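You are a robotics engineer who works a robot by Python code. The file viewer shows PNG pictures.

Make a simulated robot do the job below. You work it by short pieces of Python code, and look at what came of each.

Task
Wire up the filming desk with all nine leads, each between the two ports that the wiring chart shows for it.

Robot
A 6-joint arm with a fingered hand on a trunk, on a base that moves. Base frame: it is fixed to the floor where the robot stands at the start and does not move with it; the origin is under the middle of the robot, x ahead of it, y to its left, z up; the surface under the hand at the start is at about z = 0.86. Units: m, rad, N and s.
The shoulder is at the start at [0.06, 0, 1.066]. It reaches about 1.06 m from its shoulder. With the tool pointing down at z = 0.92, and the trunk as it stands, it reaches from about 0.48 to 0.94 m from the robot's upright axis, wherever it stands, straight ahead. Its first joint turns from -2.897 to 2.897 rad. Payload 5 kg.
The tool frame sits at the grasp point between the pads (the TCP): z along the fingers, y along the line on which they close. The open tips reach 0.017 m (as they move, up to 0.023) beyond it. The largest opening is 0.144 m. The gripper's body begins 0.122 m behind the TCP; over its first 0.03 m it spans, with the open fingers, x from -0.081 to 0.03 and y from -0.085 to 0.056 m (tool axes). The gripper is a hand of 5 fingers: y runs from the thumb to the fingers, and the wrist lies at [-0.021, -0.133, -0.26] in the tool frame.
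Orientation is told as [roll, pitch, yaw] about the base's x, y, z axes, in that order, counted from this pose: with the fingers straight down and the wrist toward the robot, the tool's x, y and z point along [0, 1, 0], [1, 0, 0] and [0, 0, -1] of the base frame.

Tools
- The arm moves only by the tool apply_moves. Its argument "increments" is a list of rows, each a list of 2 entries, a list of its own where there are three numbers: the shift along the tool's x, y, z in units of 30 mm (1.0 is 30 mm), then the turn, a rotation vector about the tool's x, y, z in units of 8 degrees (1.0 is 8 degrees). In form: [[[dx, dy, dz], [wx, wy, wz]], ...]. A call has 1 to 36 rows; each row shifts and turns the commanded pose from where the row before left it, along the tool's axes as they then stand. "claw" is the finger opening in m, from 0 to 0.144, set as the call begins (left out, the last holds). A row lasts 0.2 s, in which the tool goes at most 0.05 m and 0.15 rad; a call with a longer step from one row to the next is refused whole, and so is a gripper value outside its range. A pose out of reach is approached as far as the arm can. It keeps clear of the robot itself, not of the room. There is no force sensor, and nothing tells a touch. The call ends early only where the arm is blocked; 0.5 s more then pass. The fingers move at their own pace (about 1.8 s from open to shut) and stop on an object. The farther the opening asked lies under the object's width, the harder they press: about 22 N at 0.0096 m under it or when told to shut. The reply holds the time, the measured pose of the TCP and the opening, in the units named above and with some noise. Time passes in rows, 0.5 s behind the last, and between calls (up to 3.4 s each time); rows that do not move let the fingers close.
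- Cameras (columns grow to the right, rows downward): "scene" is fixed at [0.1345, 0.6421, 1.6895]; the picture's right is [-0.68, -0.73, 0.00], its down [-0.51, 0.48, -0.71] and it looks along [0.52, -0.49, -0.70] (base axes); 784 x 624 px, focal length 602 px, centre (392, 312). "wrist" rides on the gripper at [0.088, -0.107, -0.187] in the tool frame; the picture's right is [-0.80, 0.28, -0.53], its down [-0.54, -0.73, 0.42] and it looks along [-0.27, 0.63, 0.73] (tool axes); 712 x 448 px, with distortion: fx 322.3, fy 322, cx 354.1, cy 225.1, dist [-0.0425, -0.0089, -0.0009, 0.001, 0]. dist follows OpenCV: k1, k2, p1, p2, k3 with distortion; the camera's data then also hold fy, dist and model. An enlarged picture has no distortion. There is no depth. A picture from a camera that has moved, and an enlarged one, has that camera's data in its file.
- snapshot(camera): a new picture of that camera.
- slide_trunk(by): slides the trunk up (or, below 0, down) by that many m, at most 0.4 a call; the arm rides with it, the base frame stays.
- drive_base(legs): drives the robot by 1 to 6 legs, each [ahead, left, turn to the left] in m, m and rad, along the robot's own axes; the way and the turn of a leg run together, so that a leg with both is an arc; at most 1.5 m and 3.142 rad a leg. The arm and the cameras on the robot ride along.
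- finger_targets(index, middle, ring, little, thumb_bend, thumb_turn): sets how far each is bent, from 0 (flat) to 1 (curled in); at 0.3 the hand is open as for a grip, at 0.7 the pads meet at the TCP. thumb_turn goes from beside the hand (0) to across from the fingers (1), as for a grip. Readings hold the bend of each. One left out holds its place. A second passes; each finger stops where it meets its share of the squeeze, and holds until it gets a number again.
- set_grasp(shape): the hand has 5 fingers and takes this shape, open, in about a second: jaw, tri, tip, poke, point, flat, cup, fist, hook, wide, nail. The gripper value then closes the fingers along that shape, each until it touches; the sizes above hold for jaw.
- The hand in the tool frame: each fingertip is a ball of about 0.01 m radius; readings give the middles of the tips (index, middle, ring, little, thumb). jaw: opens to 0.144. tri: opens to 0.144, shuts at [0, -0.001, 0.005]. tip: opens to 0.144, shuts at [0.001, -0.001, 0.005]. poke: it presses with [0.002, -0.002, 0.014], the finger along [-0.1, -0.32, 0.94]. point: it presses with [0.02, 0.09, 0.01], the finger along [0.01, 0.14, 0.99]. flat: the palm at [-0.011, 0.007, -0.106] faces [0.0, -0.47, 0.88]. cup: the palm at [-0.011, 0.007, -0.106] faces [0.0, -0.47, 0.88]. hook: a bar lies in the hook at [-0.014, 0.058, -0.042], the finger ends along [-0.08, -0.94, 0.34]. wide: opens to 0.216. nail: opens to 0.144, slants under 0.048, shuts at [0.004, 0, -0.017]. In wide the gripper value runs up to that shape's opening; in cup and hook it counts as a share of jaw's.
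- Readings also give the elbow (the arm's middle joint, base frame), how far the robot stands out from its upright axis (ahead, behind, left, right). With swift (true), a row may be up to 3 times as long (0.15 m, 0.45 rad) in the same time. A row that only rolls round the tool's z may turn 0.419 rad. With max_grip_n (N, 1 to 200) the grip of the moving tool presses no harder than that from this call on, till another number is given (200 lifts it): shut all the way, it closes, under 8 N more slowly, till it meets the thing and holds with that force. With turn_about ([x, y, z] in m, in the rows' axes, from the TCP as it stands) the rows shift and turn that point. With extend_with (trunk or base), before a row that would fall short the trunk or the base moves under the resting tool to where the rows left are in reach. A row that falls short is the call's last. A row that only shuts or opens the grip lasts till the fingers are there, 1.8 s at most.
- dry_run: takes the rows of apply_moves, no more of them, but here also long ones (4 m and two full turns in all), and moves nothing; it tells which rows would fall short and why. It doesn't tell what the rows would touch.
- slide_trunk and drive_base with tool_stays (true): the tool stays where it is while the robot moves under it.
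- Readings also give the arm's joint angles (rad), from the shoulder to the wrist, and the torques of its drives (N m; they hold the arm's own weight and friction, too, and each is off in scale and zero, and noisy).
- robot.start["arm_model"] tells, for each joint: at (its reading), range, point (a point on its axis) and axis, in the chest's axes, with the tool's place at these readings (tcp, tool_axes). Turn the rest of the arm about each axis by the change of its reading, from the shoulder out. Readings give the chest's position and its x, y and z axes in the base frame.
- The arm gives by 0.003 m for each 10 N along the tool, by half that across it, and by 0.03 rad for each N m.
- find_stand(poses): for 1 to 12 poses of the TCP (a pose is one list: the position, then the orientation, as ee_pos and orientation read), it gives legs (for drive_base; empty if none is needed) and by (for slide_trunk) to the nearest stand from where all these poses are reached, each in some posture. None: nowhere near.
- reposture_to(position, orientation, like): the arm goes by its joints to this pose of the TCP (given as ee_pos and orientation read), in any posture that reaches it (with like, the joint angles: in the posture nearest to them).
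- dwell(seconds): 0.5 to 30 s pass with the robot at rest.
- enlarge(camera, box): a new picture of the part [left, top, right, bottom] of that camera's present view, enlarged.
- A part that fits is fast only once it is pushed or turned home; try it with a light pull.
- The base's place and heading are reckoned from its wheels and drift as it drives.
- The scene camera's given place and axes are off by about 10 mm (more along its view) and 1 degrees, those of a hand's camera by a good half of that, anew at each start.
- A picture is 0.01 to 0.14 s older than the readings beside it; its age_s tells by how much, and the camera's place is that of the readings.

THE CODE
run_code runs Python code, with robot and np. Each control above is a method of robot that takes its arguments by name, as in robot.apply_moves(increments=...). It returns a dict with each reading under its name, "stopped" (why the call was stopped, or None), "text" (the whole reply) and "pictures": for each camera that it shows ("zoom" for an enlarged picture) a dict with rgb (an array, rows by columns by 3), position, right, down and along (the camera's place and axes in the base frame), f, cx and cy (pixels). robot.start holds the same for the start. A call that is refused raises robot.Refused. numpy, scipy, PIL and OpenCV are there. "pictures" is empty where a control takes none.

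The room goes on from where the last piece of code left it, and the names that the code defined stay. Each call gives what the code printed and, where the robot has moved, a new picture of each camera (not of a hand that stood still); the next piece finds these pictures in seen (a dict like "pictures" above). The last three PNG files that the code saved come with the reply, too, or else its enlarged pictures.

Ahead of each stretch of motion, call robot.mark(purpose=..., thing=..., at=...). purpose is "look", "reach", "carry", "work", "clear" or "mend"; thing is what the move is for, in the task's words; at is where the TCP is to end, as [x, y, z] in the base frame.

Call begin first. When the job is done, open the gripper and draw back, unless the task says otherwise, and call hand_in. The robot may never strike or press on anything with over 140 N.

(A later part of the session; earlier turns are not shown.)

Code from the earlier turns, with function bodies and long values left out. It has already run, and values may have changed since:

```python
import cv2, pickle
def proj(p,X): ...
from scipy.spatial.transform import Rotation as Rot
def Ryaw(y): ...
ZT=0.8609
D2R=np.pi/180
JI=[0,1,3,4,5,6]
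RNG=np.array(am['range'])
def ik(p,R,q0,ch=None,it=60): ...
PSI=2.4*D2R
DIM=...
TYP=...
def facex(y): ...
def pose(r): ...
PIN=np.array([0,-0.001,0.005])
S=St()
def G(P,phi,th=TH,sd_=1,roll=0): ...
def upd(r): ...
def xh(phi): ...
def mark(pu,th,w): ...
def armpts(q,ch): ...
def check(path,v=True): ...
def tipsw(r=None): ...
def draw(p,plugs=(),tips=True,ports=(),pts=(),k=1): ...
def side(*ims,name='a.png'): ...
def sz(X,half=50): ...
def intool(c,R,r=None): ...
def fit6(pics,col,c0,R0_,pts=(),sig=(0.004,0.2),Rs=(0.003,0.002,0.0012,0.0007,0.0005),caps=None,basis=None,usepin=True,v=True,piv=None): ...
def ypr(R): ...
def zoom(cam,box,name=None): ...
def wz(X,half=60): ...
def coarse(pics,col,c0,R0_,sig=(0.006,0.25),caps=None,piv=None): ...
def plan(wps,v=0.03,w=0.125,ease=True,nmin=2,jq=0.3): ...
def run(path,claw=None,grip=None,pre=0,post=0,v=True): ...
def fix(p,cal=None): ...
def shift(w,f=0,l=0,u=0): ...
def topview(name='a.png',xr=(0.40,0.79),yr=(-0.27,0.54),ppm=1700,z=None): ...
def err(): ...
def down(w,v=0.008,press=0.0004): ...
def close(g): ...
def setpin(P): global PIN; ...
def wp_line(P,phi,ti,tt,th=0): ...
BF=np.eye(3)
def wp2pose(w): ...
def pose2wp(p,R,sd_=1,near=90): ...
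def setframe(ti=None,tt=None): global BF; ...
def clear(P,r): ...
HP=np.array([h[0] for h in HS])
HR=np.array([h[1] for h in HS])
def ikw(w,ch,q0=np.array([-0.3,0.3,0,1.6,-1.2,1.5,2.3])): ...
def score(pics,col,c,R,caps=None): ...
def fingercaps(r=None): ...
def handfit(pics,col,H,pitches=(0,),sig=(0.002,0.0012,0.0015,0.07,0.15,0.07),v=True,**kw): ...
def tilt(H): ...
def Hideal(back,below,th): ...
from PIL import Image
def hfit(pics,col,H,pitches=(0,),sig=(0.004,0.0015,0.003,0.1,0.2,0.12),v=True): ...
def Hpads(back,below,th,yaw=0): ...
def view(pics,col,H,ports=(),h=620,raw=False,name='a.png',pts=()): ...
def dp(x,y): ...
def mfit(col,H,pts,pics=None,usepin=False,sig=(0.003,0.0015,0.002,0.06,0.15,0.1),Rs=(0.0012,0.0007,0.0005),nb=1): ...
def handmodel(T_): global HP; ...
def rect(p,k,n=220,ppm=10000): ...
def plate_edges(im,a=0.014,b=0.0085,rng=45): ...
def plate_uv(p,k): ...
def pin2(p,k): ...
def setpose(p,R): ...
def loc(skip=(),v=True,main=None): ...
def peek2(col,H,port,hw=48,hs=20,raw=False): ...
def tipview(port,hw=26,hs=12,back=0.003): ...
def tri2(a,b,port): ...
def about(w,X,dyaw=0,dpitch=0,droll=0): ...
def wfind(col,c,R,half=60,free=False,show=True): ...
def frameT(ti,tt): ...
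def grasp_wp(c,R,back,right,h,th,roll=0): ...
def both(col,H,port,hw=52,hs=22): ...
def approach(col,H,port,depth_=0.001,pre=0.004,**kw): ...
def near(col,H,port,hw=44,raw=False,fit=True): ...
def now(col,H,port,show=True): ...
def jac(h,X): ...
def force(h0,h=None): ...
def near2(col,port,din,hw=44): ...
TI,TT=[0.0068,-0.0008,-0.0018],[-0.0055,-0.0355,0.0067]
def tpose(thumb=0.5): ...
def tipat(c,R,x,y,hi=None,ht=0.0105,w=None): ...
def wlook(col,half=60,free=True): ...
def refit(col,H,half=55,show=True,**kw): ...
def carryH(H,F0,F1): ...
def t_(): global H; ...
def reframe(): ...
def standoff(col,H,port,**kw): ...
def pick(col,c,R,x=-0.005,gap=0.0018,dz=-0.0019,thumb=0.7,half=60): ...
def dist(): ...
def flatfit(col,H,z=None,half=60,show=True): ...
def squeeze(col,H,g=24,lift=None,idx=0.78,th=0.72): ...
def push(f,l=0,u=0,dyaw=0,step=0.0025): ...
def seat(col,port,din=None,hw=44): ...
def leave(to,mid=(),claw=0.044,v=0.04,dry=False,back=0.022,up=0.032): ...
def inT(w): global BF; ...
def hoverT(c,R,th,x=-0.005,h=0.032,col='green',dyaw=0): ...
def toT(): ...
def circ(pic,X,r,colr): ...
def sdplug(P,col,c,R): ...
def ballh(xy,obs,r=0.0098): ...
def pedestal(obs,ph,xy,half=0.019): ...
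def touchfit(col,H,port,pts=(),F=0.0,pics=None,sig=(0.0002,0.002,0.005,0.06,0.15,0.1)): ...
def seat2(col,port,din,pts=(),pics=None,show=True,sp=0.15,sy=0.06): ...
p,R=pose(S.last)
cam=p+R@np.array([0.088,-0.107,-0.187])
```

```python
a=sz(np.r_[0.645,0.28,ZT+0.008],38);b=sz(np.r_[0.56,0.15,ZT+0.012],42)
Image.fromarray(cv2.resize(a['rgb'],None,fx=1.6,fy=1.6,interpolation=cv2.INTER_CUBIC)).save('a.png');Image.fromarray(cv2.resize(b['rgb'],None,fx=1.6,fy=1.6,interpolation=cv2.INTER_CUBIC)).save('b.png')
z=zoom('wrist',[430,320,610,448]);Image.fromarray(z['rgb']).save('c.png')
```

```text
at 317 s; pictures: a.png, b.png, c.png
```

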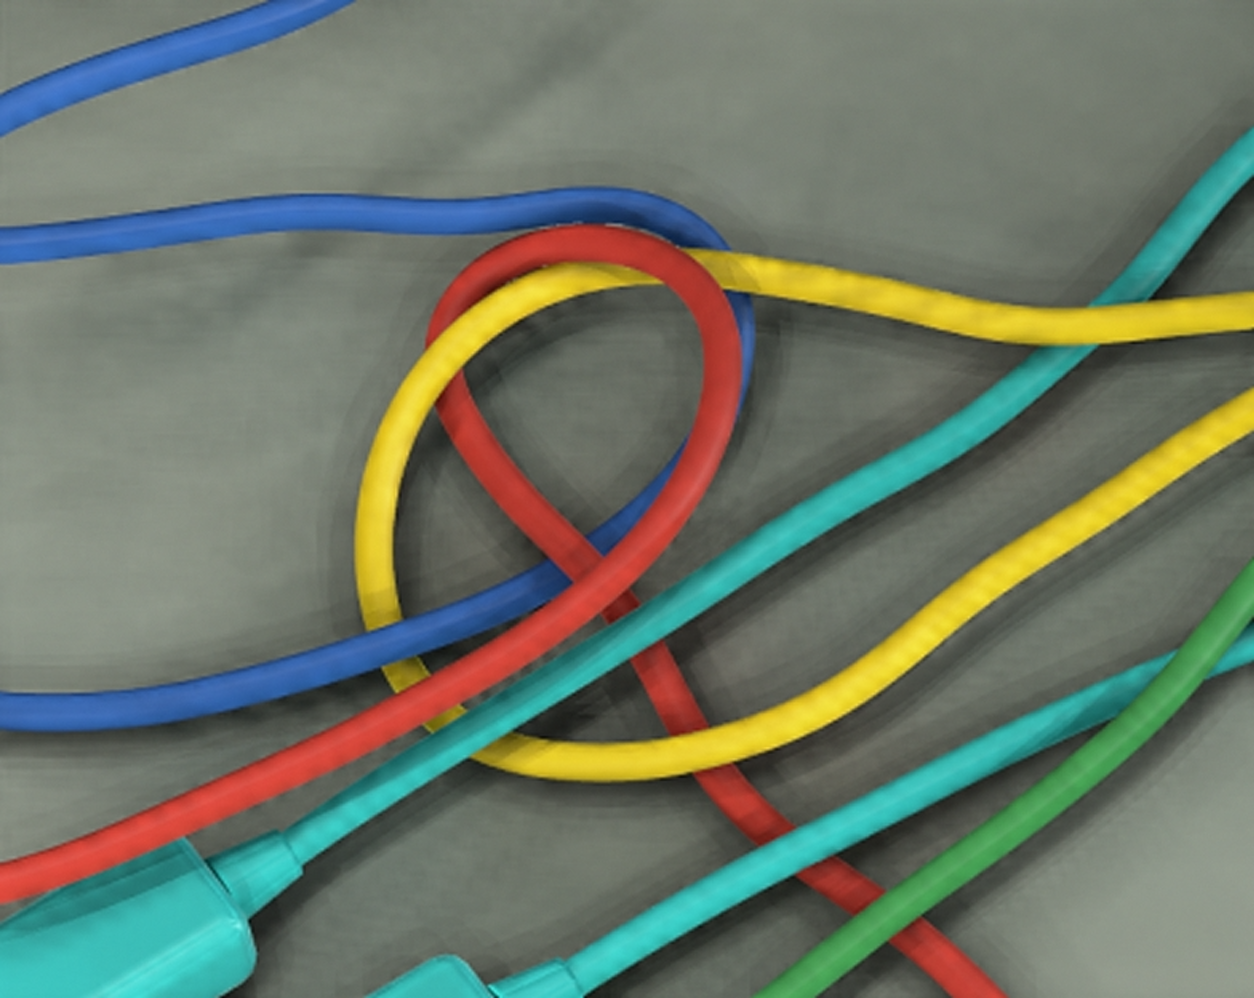

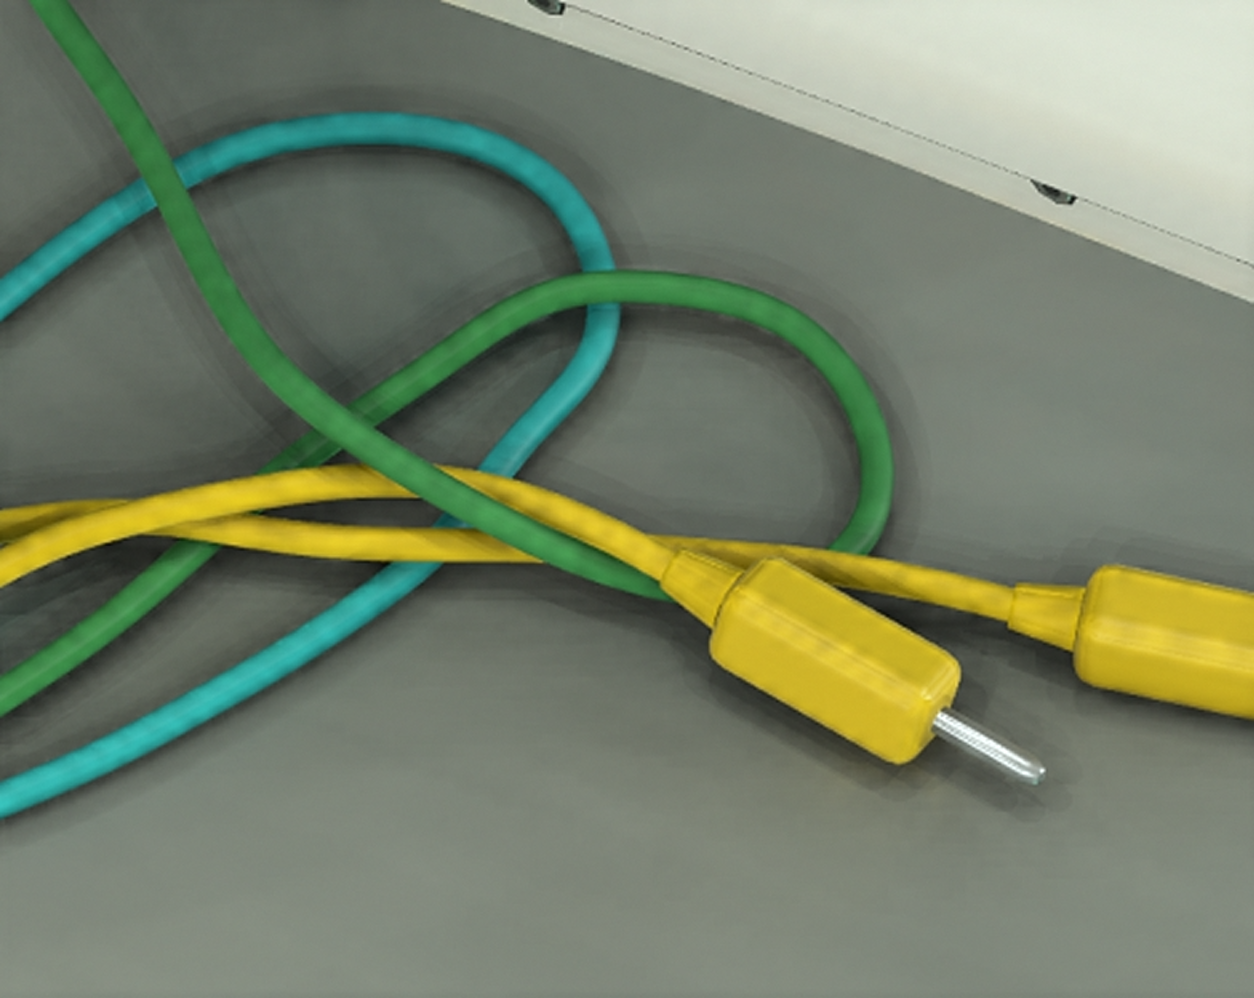

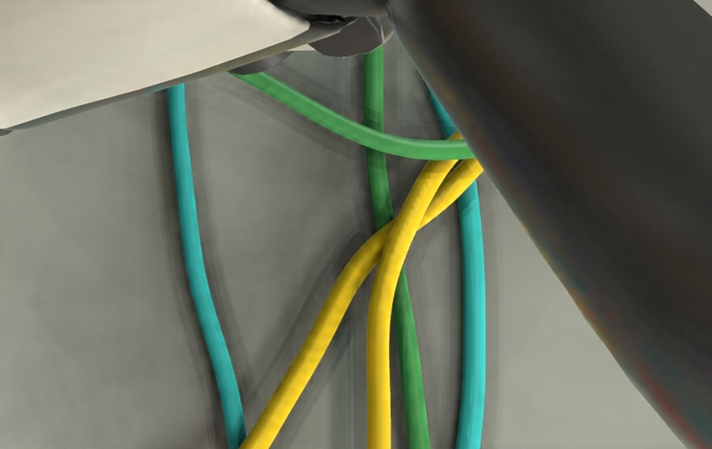

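```python
def findp(col,xy,phi,z=0.008,pitch=0,rolls=(0,25,45,-25),half=26):
    c0=np.r_[xy,ZT+z];pics=[sz(c0,half)];out=[]
    for ro in rolls:
        R=Rot.from_euler('ZYX',[phi*D2R,pitch*D2R,ro*D2R]).as_matrix();sig=np.array((0.006,0.006,0.003,0.25,0.15,0.3))
        c,R=coarse(pics,col,c0,R,sig=sig,caps=[]);c,R=fit6(pics,col,c,R,sig=sig*0.7,caps=[],Rs=(0.0015,0.001,0.0007,0.0005),v=False);out.append((score(pics,col,c,R),c,R))
    print([(round(float(o[0]),2),round(1000*(o[1][2]-ZT),1),ypr(o[2]).tolist()) for o in out]);_,c,R=max(out,key=lambda o:o[0]);print(col,c,ypr(R))
    S.ims=[draw(pics[0],[(col,c,R)],tips=False)];return c,R
cY1,RY1=findp('yellow',(0.528,0.149),-168,z=0.010,pitch=10);i1=S.ims[0]
cY2,RY2=findp('yellow',(0.502,0.116),-147,z=0.008,pitch=4);i2=S.ims[0]
side(i1,i2)
```

```text
[(0.83, np.float64(13.7), [-155.4, 20.9, 6.9]), (0.83, np.float64(14.8), [-163.5, 10.1, 6.4]), (0.82, np.float64(12.7), [-164.7, 8.5, 65.4]), (0.82, np.float64(16.6), [-163.4, 10.4, 5.7])]
yellow [0.5268 0.1513 0.8749] [-155.4   20.9    6.9]
[(0.9, np.float64(8.3), [-145.0, 5.6, 10.8]), (0.9, np.float64(8.5), [-145.4, 5.1, 11.4]), (0.9, np.float64(8.3), [-144.7, 5.7, 65.4]), (0.9, np.float64(8.4), [-145.1, 5.2, -27.5])]
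yellow [0.5016 0.116  0.8695] [-145.     5.6   10.8]
at 317 s; pictures: a.png
```

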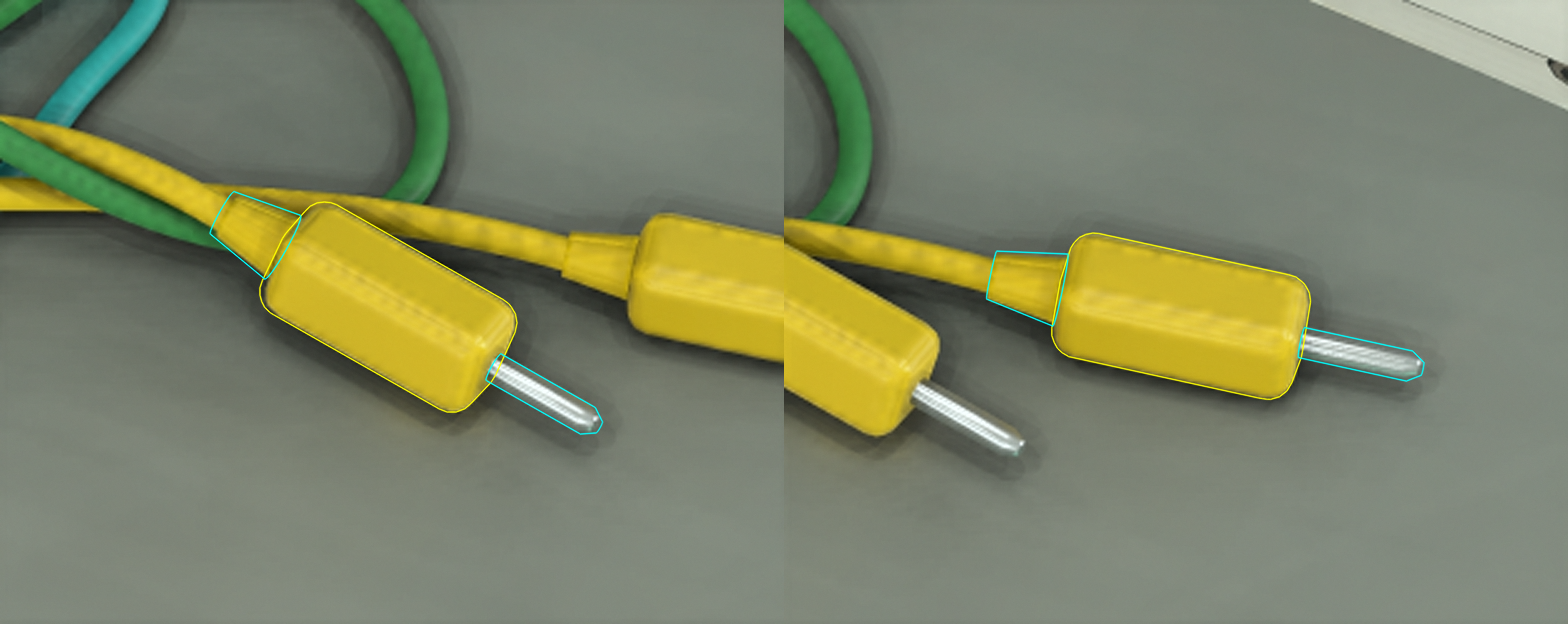

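```python
loc(main='sw_dc')
def facept(y,d,z): return np.array([facex(y)-d/np.cos(PSI),y,z])
a=sz(facept(0.32,0,0.965),48);b=wz(facept(0.16,0,0.965),70)
out=[]
for pic,y0 in((a,0.27),(b,0.16)):
    im=pic['rgb'].copy();q=fix(pic)
    for z in np.arange(0.94,0.9901,0.01):
        u=proj(q,np.array([facept(y0-0.008,0,z),facept(y0+0.008,0,z)])).T;cv2.line(im,tuple(u[0].astype(int)),tuple(u[1].astype(int)),(0,255,0),1);cv2.putText(im,'%.2f'%z,tuple(u[1].astype(int)),0,0.4,(0,255,255),1)
    out.append(im)
side(*out);print(fix(b)['position'],facex(0.2))
```

```text
loc d [ 0.3 -0.6 -0.1] [ 0.  0. -1.] +- [0.2 0.2 0.8] {'sw_dc': 0.0, 'sw_usb': 0.03, 'sw_aud': 0.01}
[0.6988 0.2235 1.1266] 0.7521184218661123
at 317 s; pictures: a.png
```

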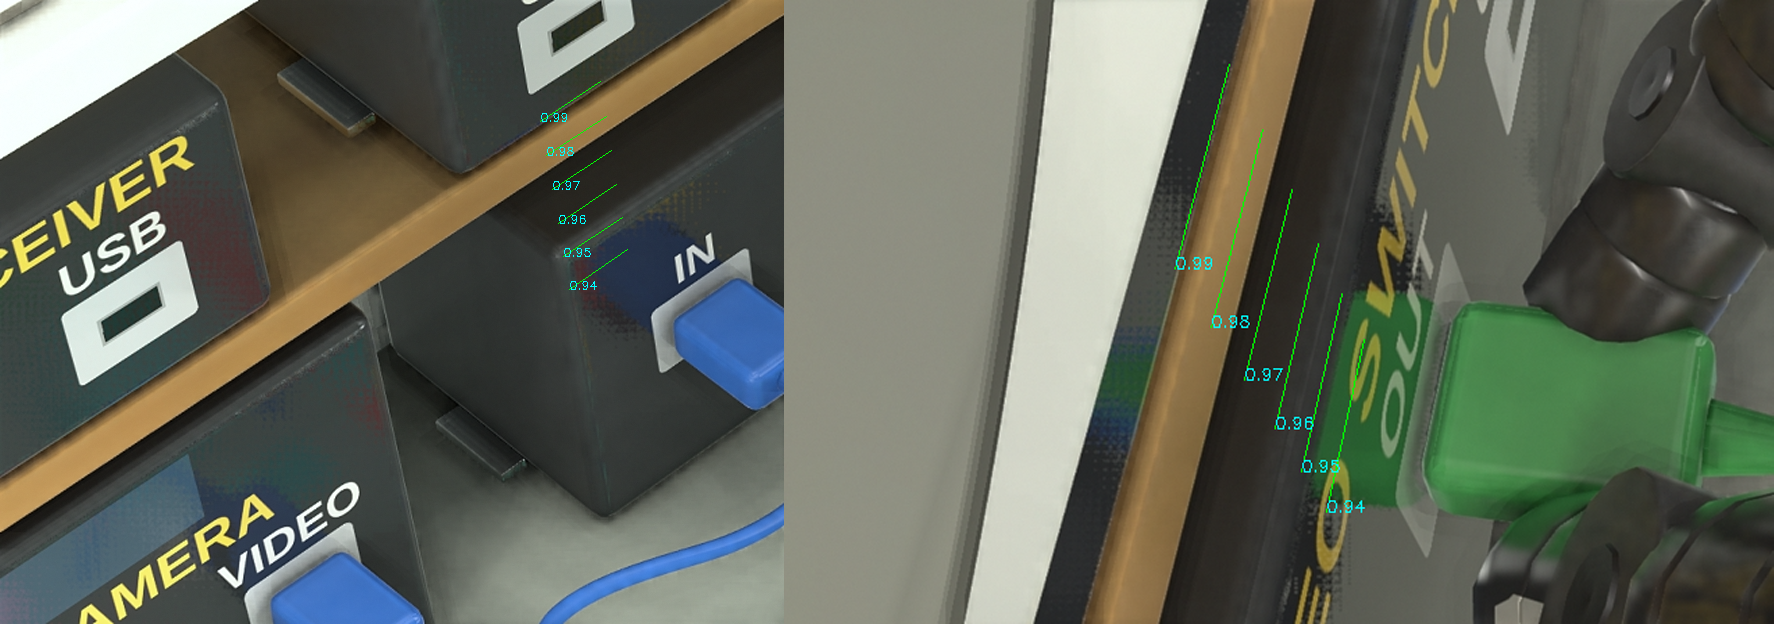

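```python
print(RNG.round(2),JI)
def testT(w,obs=(),q0=None,ch=None):
    global BF
    b,pn,hp=BF.copy(),PIN.copy(),HP.copy();setframe(TI,TT);handmodel(True);p,R=wp2pose(w);P=p+HP@R.T
    ch=np.array(S.last['chest position']) if ch is None else ch
    q,e=ik(p,R,np.array([0,0.1,0,1.6,0.3,1.3,1.9-w[3]*D2R]) if q0 is None else q0,ch,it=200);A,Ar=armpts(q,ch)
    c=clear(np.vstack([P,A]),np.r_[HR,Ar]);c[:2,3]=9
    print(w[3:].round(0),'clear',c.min(0).round(3),c.argmin(0),'q',q[JI].round(2),'e %.3f'%e,'obs',[round(float((sdplug(P,*o)-HR).min()),4) for o in obs])
    BF=b;setpin(pn);HP[:]=hp;return q
for th in(10,15,20,25,30):
    testT(G(np.r_[(cY2-0.005*xh(215))[:2],ZT+0.0098],215,th),[('yellow',cY1,RY1)])
```

```text
[[-2.86  2.86]
 [-1.47  2.06]
 [ 0.    0.  ]
 [ 0.03  2.57]
 [-2.86  2.86]
 [-2.86  2.86]
 [-3.    3.  ]] [0, 1, 3, 4, 5, 6]
[215.  10.   1.   0.] clear [0.145 0.091 0.1   0.009] [52 52 52  2] q [ 0.11  0.15  1.49 -0.42  2.13 -2.66] e 0.000 obs [0.0012]
[215.  15.   1.   0.] clear [0.125 0.071 0.08  0.009] [52 67 52  2] q [ 0.08  0.2   1.44 -0.52  2.22 -2.66] e 0.000 obs [0.0012]
[215.  20.   1.   0.] clear [0.104 0.051 0.059 0.008] [52 67 67  2] q [ 0.05  0.26  1.38 -0.63  2.32 -2.68] e 0.000 obs [0.0012]
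[215.  25.   1.   0.] clear [0.082 0.032 0.042 0.007] [52 67 67  2] q [ 0.02  0.32  1.32 -0.74  2.44 -2.71] e 0.000 obs [-0.001]
[215.  30.   1.   0.] clear [0.061 0.014 0.023 0.006] [67 51 51  9] q [-0.    0.37  1.27 -0.88  2.57 -2.77] e 0.000 obs [-0.0076]
at 317 s; pictures: none, as the robot has not moved
```

```python
TI0=np.array([0.0072,-0.0030,-0.0026])
def hoverT(c,R,th,x=-0.005,h=0.042,col='green',ph=None,roll=0):
    if ph is None: ph=ypr(R)[0];ph+=360*round((S.w[3]-ph)/360)
    off=DIM[TYP[col]][1]/2+0.0095+0.0022-0.0165
    return G(np.r_[(c+x*xh(ph)+off*xh(ph-90))[:2],ZT+h],ph,th,1,roll)
def leave(to,mid=(),claw=0.05,v=0.04,w=0.14,dry=False,back=0.022,up=0.032,fwd=0.001):
    w2=shift(S.w,-back,0.002,up);path=[shift(S.w,fwd)]*2+plan([w2]+list(mid)+[to],v=v,w=w);b=check(path[2:])
    if dry: return path
    mark('clear',S.thing,w2);return run(path,claw=claw,grip=10)
S.thing='green lead';reframe()
to=inT(hoverT(cY2,RY2,22,col='yellow',ph=215,h=0.044));print(S.w,to)
mid=[G([0.62,0.15,ZT+0.11],40,28),G([0.53,0.13,ZT+0.11],130,20),to+np.array([0.002,0.002,0.03,-25,0,0,0])]
path=leave(to,mid,dry=True)
```

```text
[ 0.7329  0.1475  0.904   5.0974 36.3134  1.     -0.0529] [  0.4928   0.1342   0.8988 214.9675  21.4065   1.      12.5131]
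rows 30 clear rack/shelf/chart/table [0.019 0.03  0.027 0.034] [(0, 0), (0, 18), (0, 18), (29, 2)] lim 0.21 q6 1.17 dq 0.23 err 0.0000 [ 0.04  0.29  1.27 -0.78  2.53 -2.79]
at 317 s; pictures: none, as the robot has not moved
```

```python
def find2(col,c,R,half=55,hs=26,show=True,sig=(0.004,0.004,0.003,0.2,0.12,0.2),scene=True):
    pics=[wz(c,half)]+([sz(c,hs)] if scene else []);sig=np.array(sig)
    c,R=coarse(pics[:1],col,c,R,sig=sig);c,R=fit6(pics,col,c,R,sig=sig*0.7,Rs=(0.002,0.0012,0.0007,0.0005))
    print(col,c,'h %.1f'%(1000*(c[2]-ZT)),ypr(R),'tips',((tipsw()[[0,4]]-c)@Ryaw(ypr(R)[0]*D2R)*1000).round(1).tolist())
    if show: view(pics,col,intool(c,R))
    return c,R
r=leave(to,mid,fwd=0.003);mark('reach','yellow lead',to);S.thing='yellow lead'
frameT(TI,TT);handmodel(True);tpose(0.55);print(S.last['bend'],S.w)
cY2,RY2=find2('yellow',cY2,RY2)
```

```text
rows 30 clear rack/shelf/chart/table [0.019 0.03  0.027 0.034] [(0, 0), (0, 18), (0, 18), (29, 2)] lim 0.21 q6 1.17 dq 0.23 err 0.0000 [ 0.04  0.29  1.27 -0.78  2.53 -2.79]
t 323.9 err mm [ 2.5 -2.   0.1] mrad [-5.  2. -2.] w 0.0494 tq [-0.26, -21.4, 0.51, -15.9, 0.86, 1.36, -0.17]
t 325.2 [0.0077, 0.0161, 0.0035] [0.0002, -0.0393, 0.0053]
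[0.69, 0.98, 0.99, 1.0, 0.56, 1.0] [  0.5049   0.1199   0.9052 215.      22.       1.       0.    ]
fit d [ 1.1 -0.3 -5.4] [ 1.2 -6.5  0.9] +- [0.2 0.1 0.2] [1.6 0.8 0.3] n [99, 82, 92, 82] rms 0.15
yellow [0.5038 0.114  0.8658] h 4.5 [-148.6    0.5    0.7] tips [[-4.1, -34.5, 29.9], [-0.7, 19.5, 44.0]]
at 325 s; pictures: scene, wrist, a.png
```

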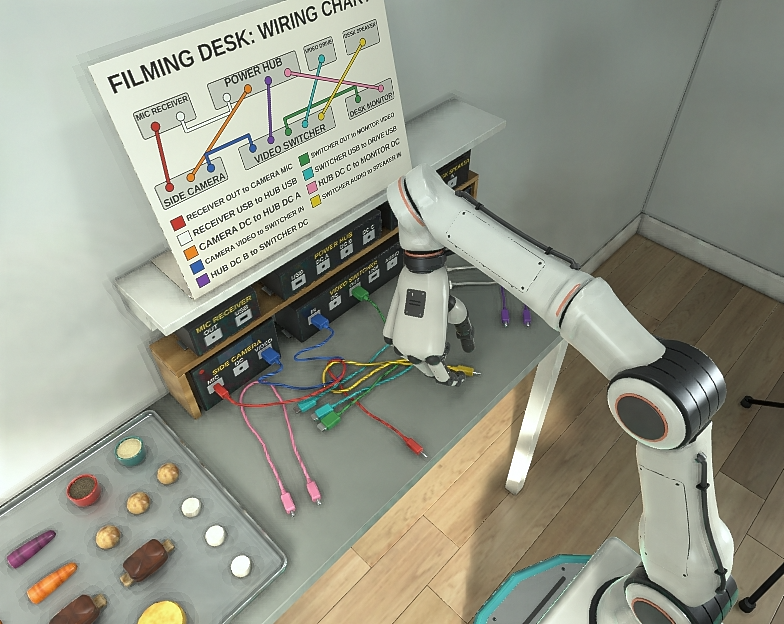

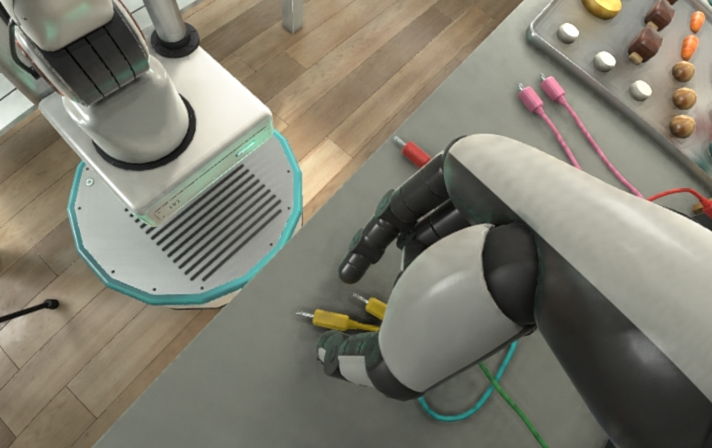

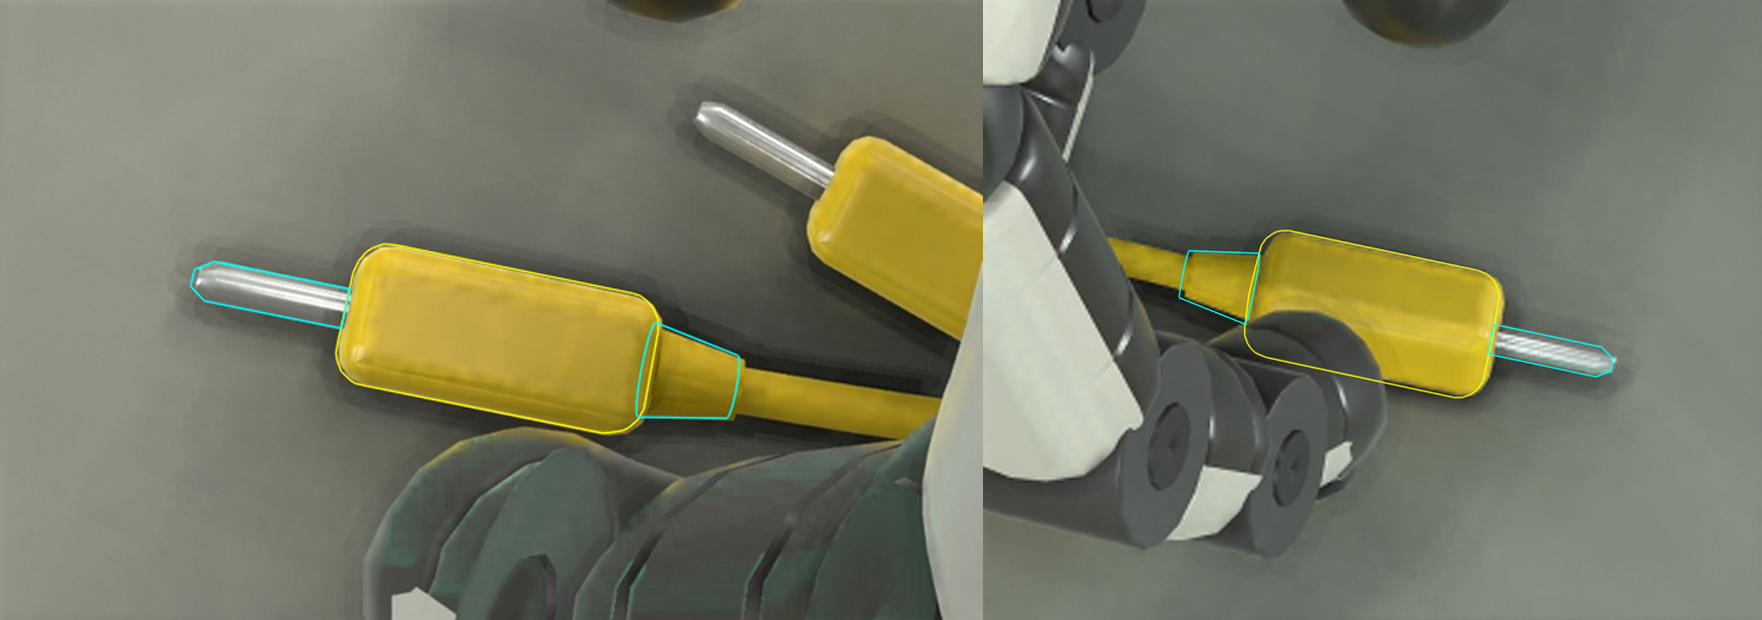

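```python
def tipat(c,R,x,y,ht=0.0105,w=None,ti=None):
    w=np.array(S.w if w is None else w,float);p,Ra=pose(S.last);p2,R2=wp2pose(w);Rn=R2@S.R.T@Ra;ti=np.array(S.last['fingertips'][0]) if ti is None else ti
    X=c+R@np.array([x,y,0]);pn=X-Rn@ti;pn[2]=max(ZT+ht-(Rn@np.array(TT))[2],ZT+0.0093-(Rn@np.array(TI))[2])
    return pose2wp(pn+(S.p-p),R2,w[5],w[3])
def pick(col,c,R,x=-0.0055,gap=0.0022,dz=-0.003,thumb=0.7,half=60,th=None,z=None,dyaw=0):
    ph=ypr(R)[0];ph+=360*round((S.w[3]-ph)/360);w=S.w.copy();w[3]=ph+dyaw
    if th is not None: w[4]=th
    R=Ryaw(ph*D2R);slow=S.last['fingertips'][0][1]>0.001
    w=tipat(c,R,x,-(DIM[TYP[col]][1]/2+0.0095+gap),w=w,ti=TI0 if slow else None);w[2]+=dz
    mark('reach',S.thing,w);wa=w.copy();wa[2]+=0.019;path=[]
    if S.w[2]-w[2]>0.024:
        n=4 if slow else 2;path=[S.w+(wa-S.w)*i/n for i in range(1,n+1)]
    else: wa=S.w.copy()
    path+=[wa+(w-wa)*f for f in(0.4,0.75,0.93,1)];check(path);S.h0=h0=S.last
    r=run(path);print(force(h0)[0],(1000*(tipsw()[[0,4],2]-ZT)).round(1),r['fingertips'][0])
    r=robot.finger_targets(thumb_bend=thumb);upd(r);print(r['t'],r['fingertips'][0],r['fingertips'][4],r['bend'],force(h0)[0],(1000*(tipsw()[[0,4],2]-ZT)).round(1),'dist',dist())
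    c=c-gap*xh(ph+90)*1.5
    return flatfit(col,intool(c,R),z=z,half=half)
cY2[2]=ZT+0.00625;cY2,RY2=wfind('yellow',cY2,Ryaw(211.4*D2R),show=False)
H=pick('yellow',cY2,RY2,thumb=0.74)
```

```text
fit d [ 0.3 -0.  -0.1] [-0.  -0.   0.3] +- [0.2 0.1 1.4] [0.9 1.1 0.3] n [97, 82] rms 0.04
yellow [0.5041 0.114  0.8683] h 7.0 [-148.8   -0.1   -0.1]
tips in plug frame [[-3.7, -34.8, 27.3], [-0.5, 19.3, 41.5]]
rows 8 clear rack/shelf/chart/table [0.093 0.042 0.051 0.005] [(7, 52), (5, 67), (5, 67), (7, 2)] lim 0.24 q6 2.34 dq 0.04 err 0.0000 [ 0.05  0.29  1.35 -0.63  2.34 -2.62]
t 327.3 err mm [ 2.4 -1.7  0.3] mrad [-3. -2.  2.] w 0.0226 tq [0.25, -20.42, 0.5, -15.3, 0.83, 1.4, -0.19]
[-1.1 -0.1 -1.8] [ 9.8 11.6] [0.0084, -0.0042, -0.0028]
328.8 [0.0066, -0.0024, -0.0022] [-0.0013, -0.0336, 0.0065] [0.74, 1.0, 1.0, 1.0, 0.67, 1.0] [-0.1  1.7 -6.2] [10.  10.2] dist 33.3
fit d [ 0.2  0.  -0. ] [ 0.4  0.  -0.3] +- [0.2 0.1 1.1] [1.3 1.6 0.5] n [71, 81] rms 0.07
yellow [0.5028 0.1174 0.868 ] h 6.8 [-147.1    0.1    1.5]
tips in plug frame (mm) [[-6.8, -15.6, 3.6], [-2.6, 17.5, 3.0]]
tilt 22.0
at 329 s; pictures: scene, wrist, a.png
```

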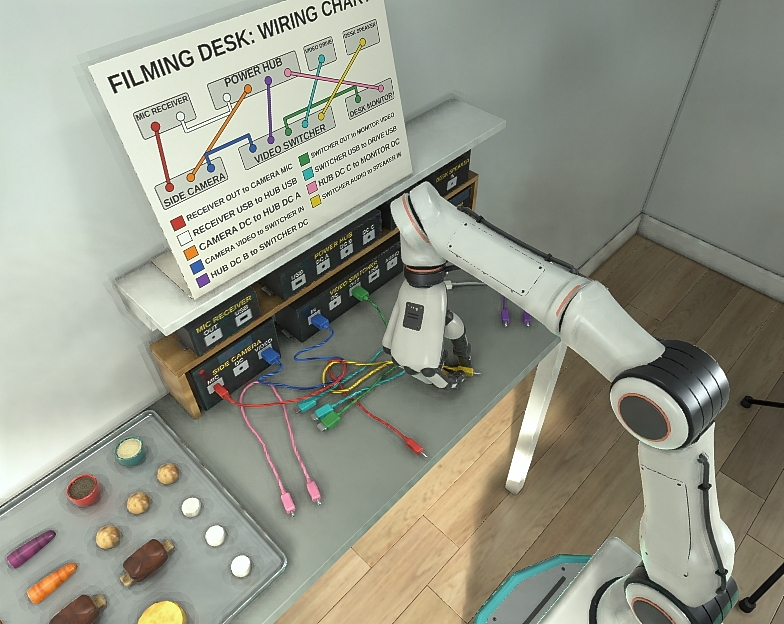

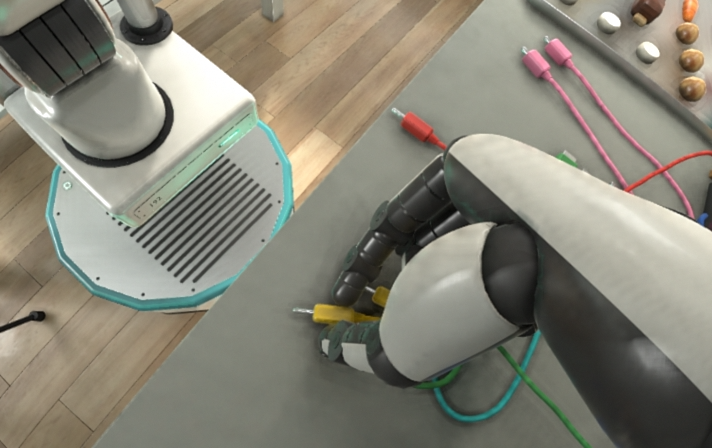

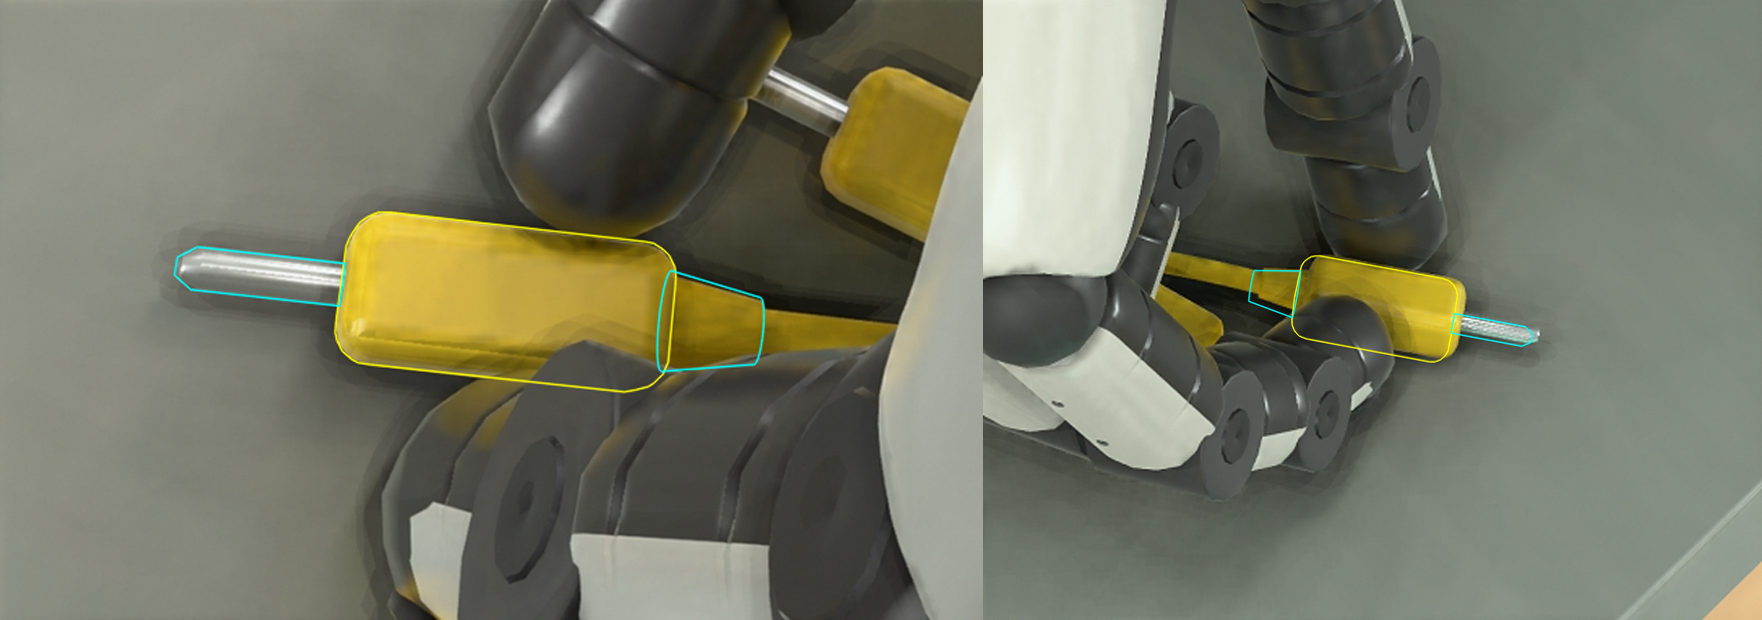

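```python
w=S.w.copy();w[2]+=0.0008;run([w],grip=18);print(S.last['fingertips'][0],S.last['fingertips'][4],dist())
r=robot.finger_targets(index=0.80);upd(r);print(r['t'],r['fingertips'][0],r['fingertips'][4],r['bend'],force(S.h0)[0],(1000*(tipsw()[[0,4],2]-ZT)).round(1),'dist',dist(),r['gripper_width'])
H=flatfit('yellow',H)
```

```text
t 329.5 err mm [ 3.1 -1.   1.5] mrad [-8. -7.  1.] w 0.0181 tq [-0.7, -19.76, 0.91, -13.72, 1.42, 1.34, -0.45]
[0.008, -0.0017, -0.0034] [-0.0008, -0.0323, 0.0057] 33.1
330.9 [0.0061, -0.0083, -0.0081] [-0.0007, -0.0327, 0.0061] [0.76, 1.0, 1.0, 1.0, 0.67, 1.0] [ 0.6 -0.2 -5.7] [17.1 10.4] dist 29.0 0.0148
fit d [ 0.  -0.1  0.1] [0.8 0.  0.7] +- [0.2 0.2 1.1] [1.5 1.6 0.7] n [57, 81] rms 0.09
yellow [0.5042 0.1173 0.8678] h 6.6 [-156.2   -0.1    1.7]
tips in plug frame (mm) [[-4.7, -13.3, 10.9], [-3.6, 14.7, 3.4]]
tilt 21.8
at 332 s; pictures: scene, wrist, a.png
```

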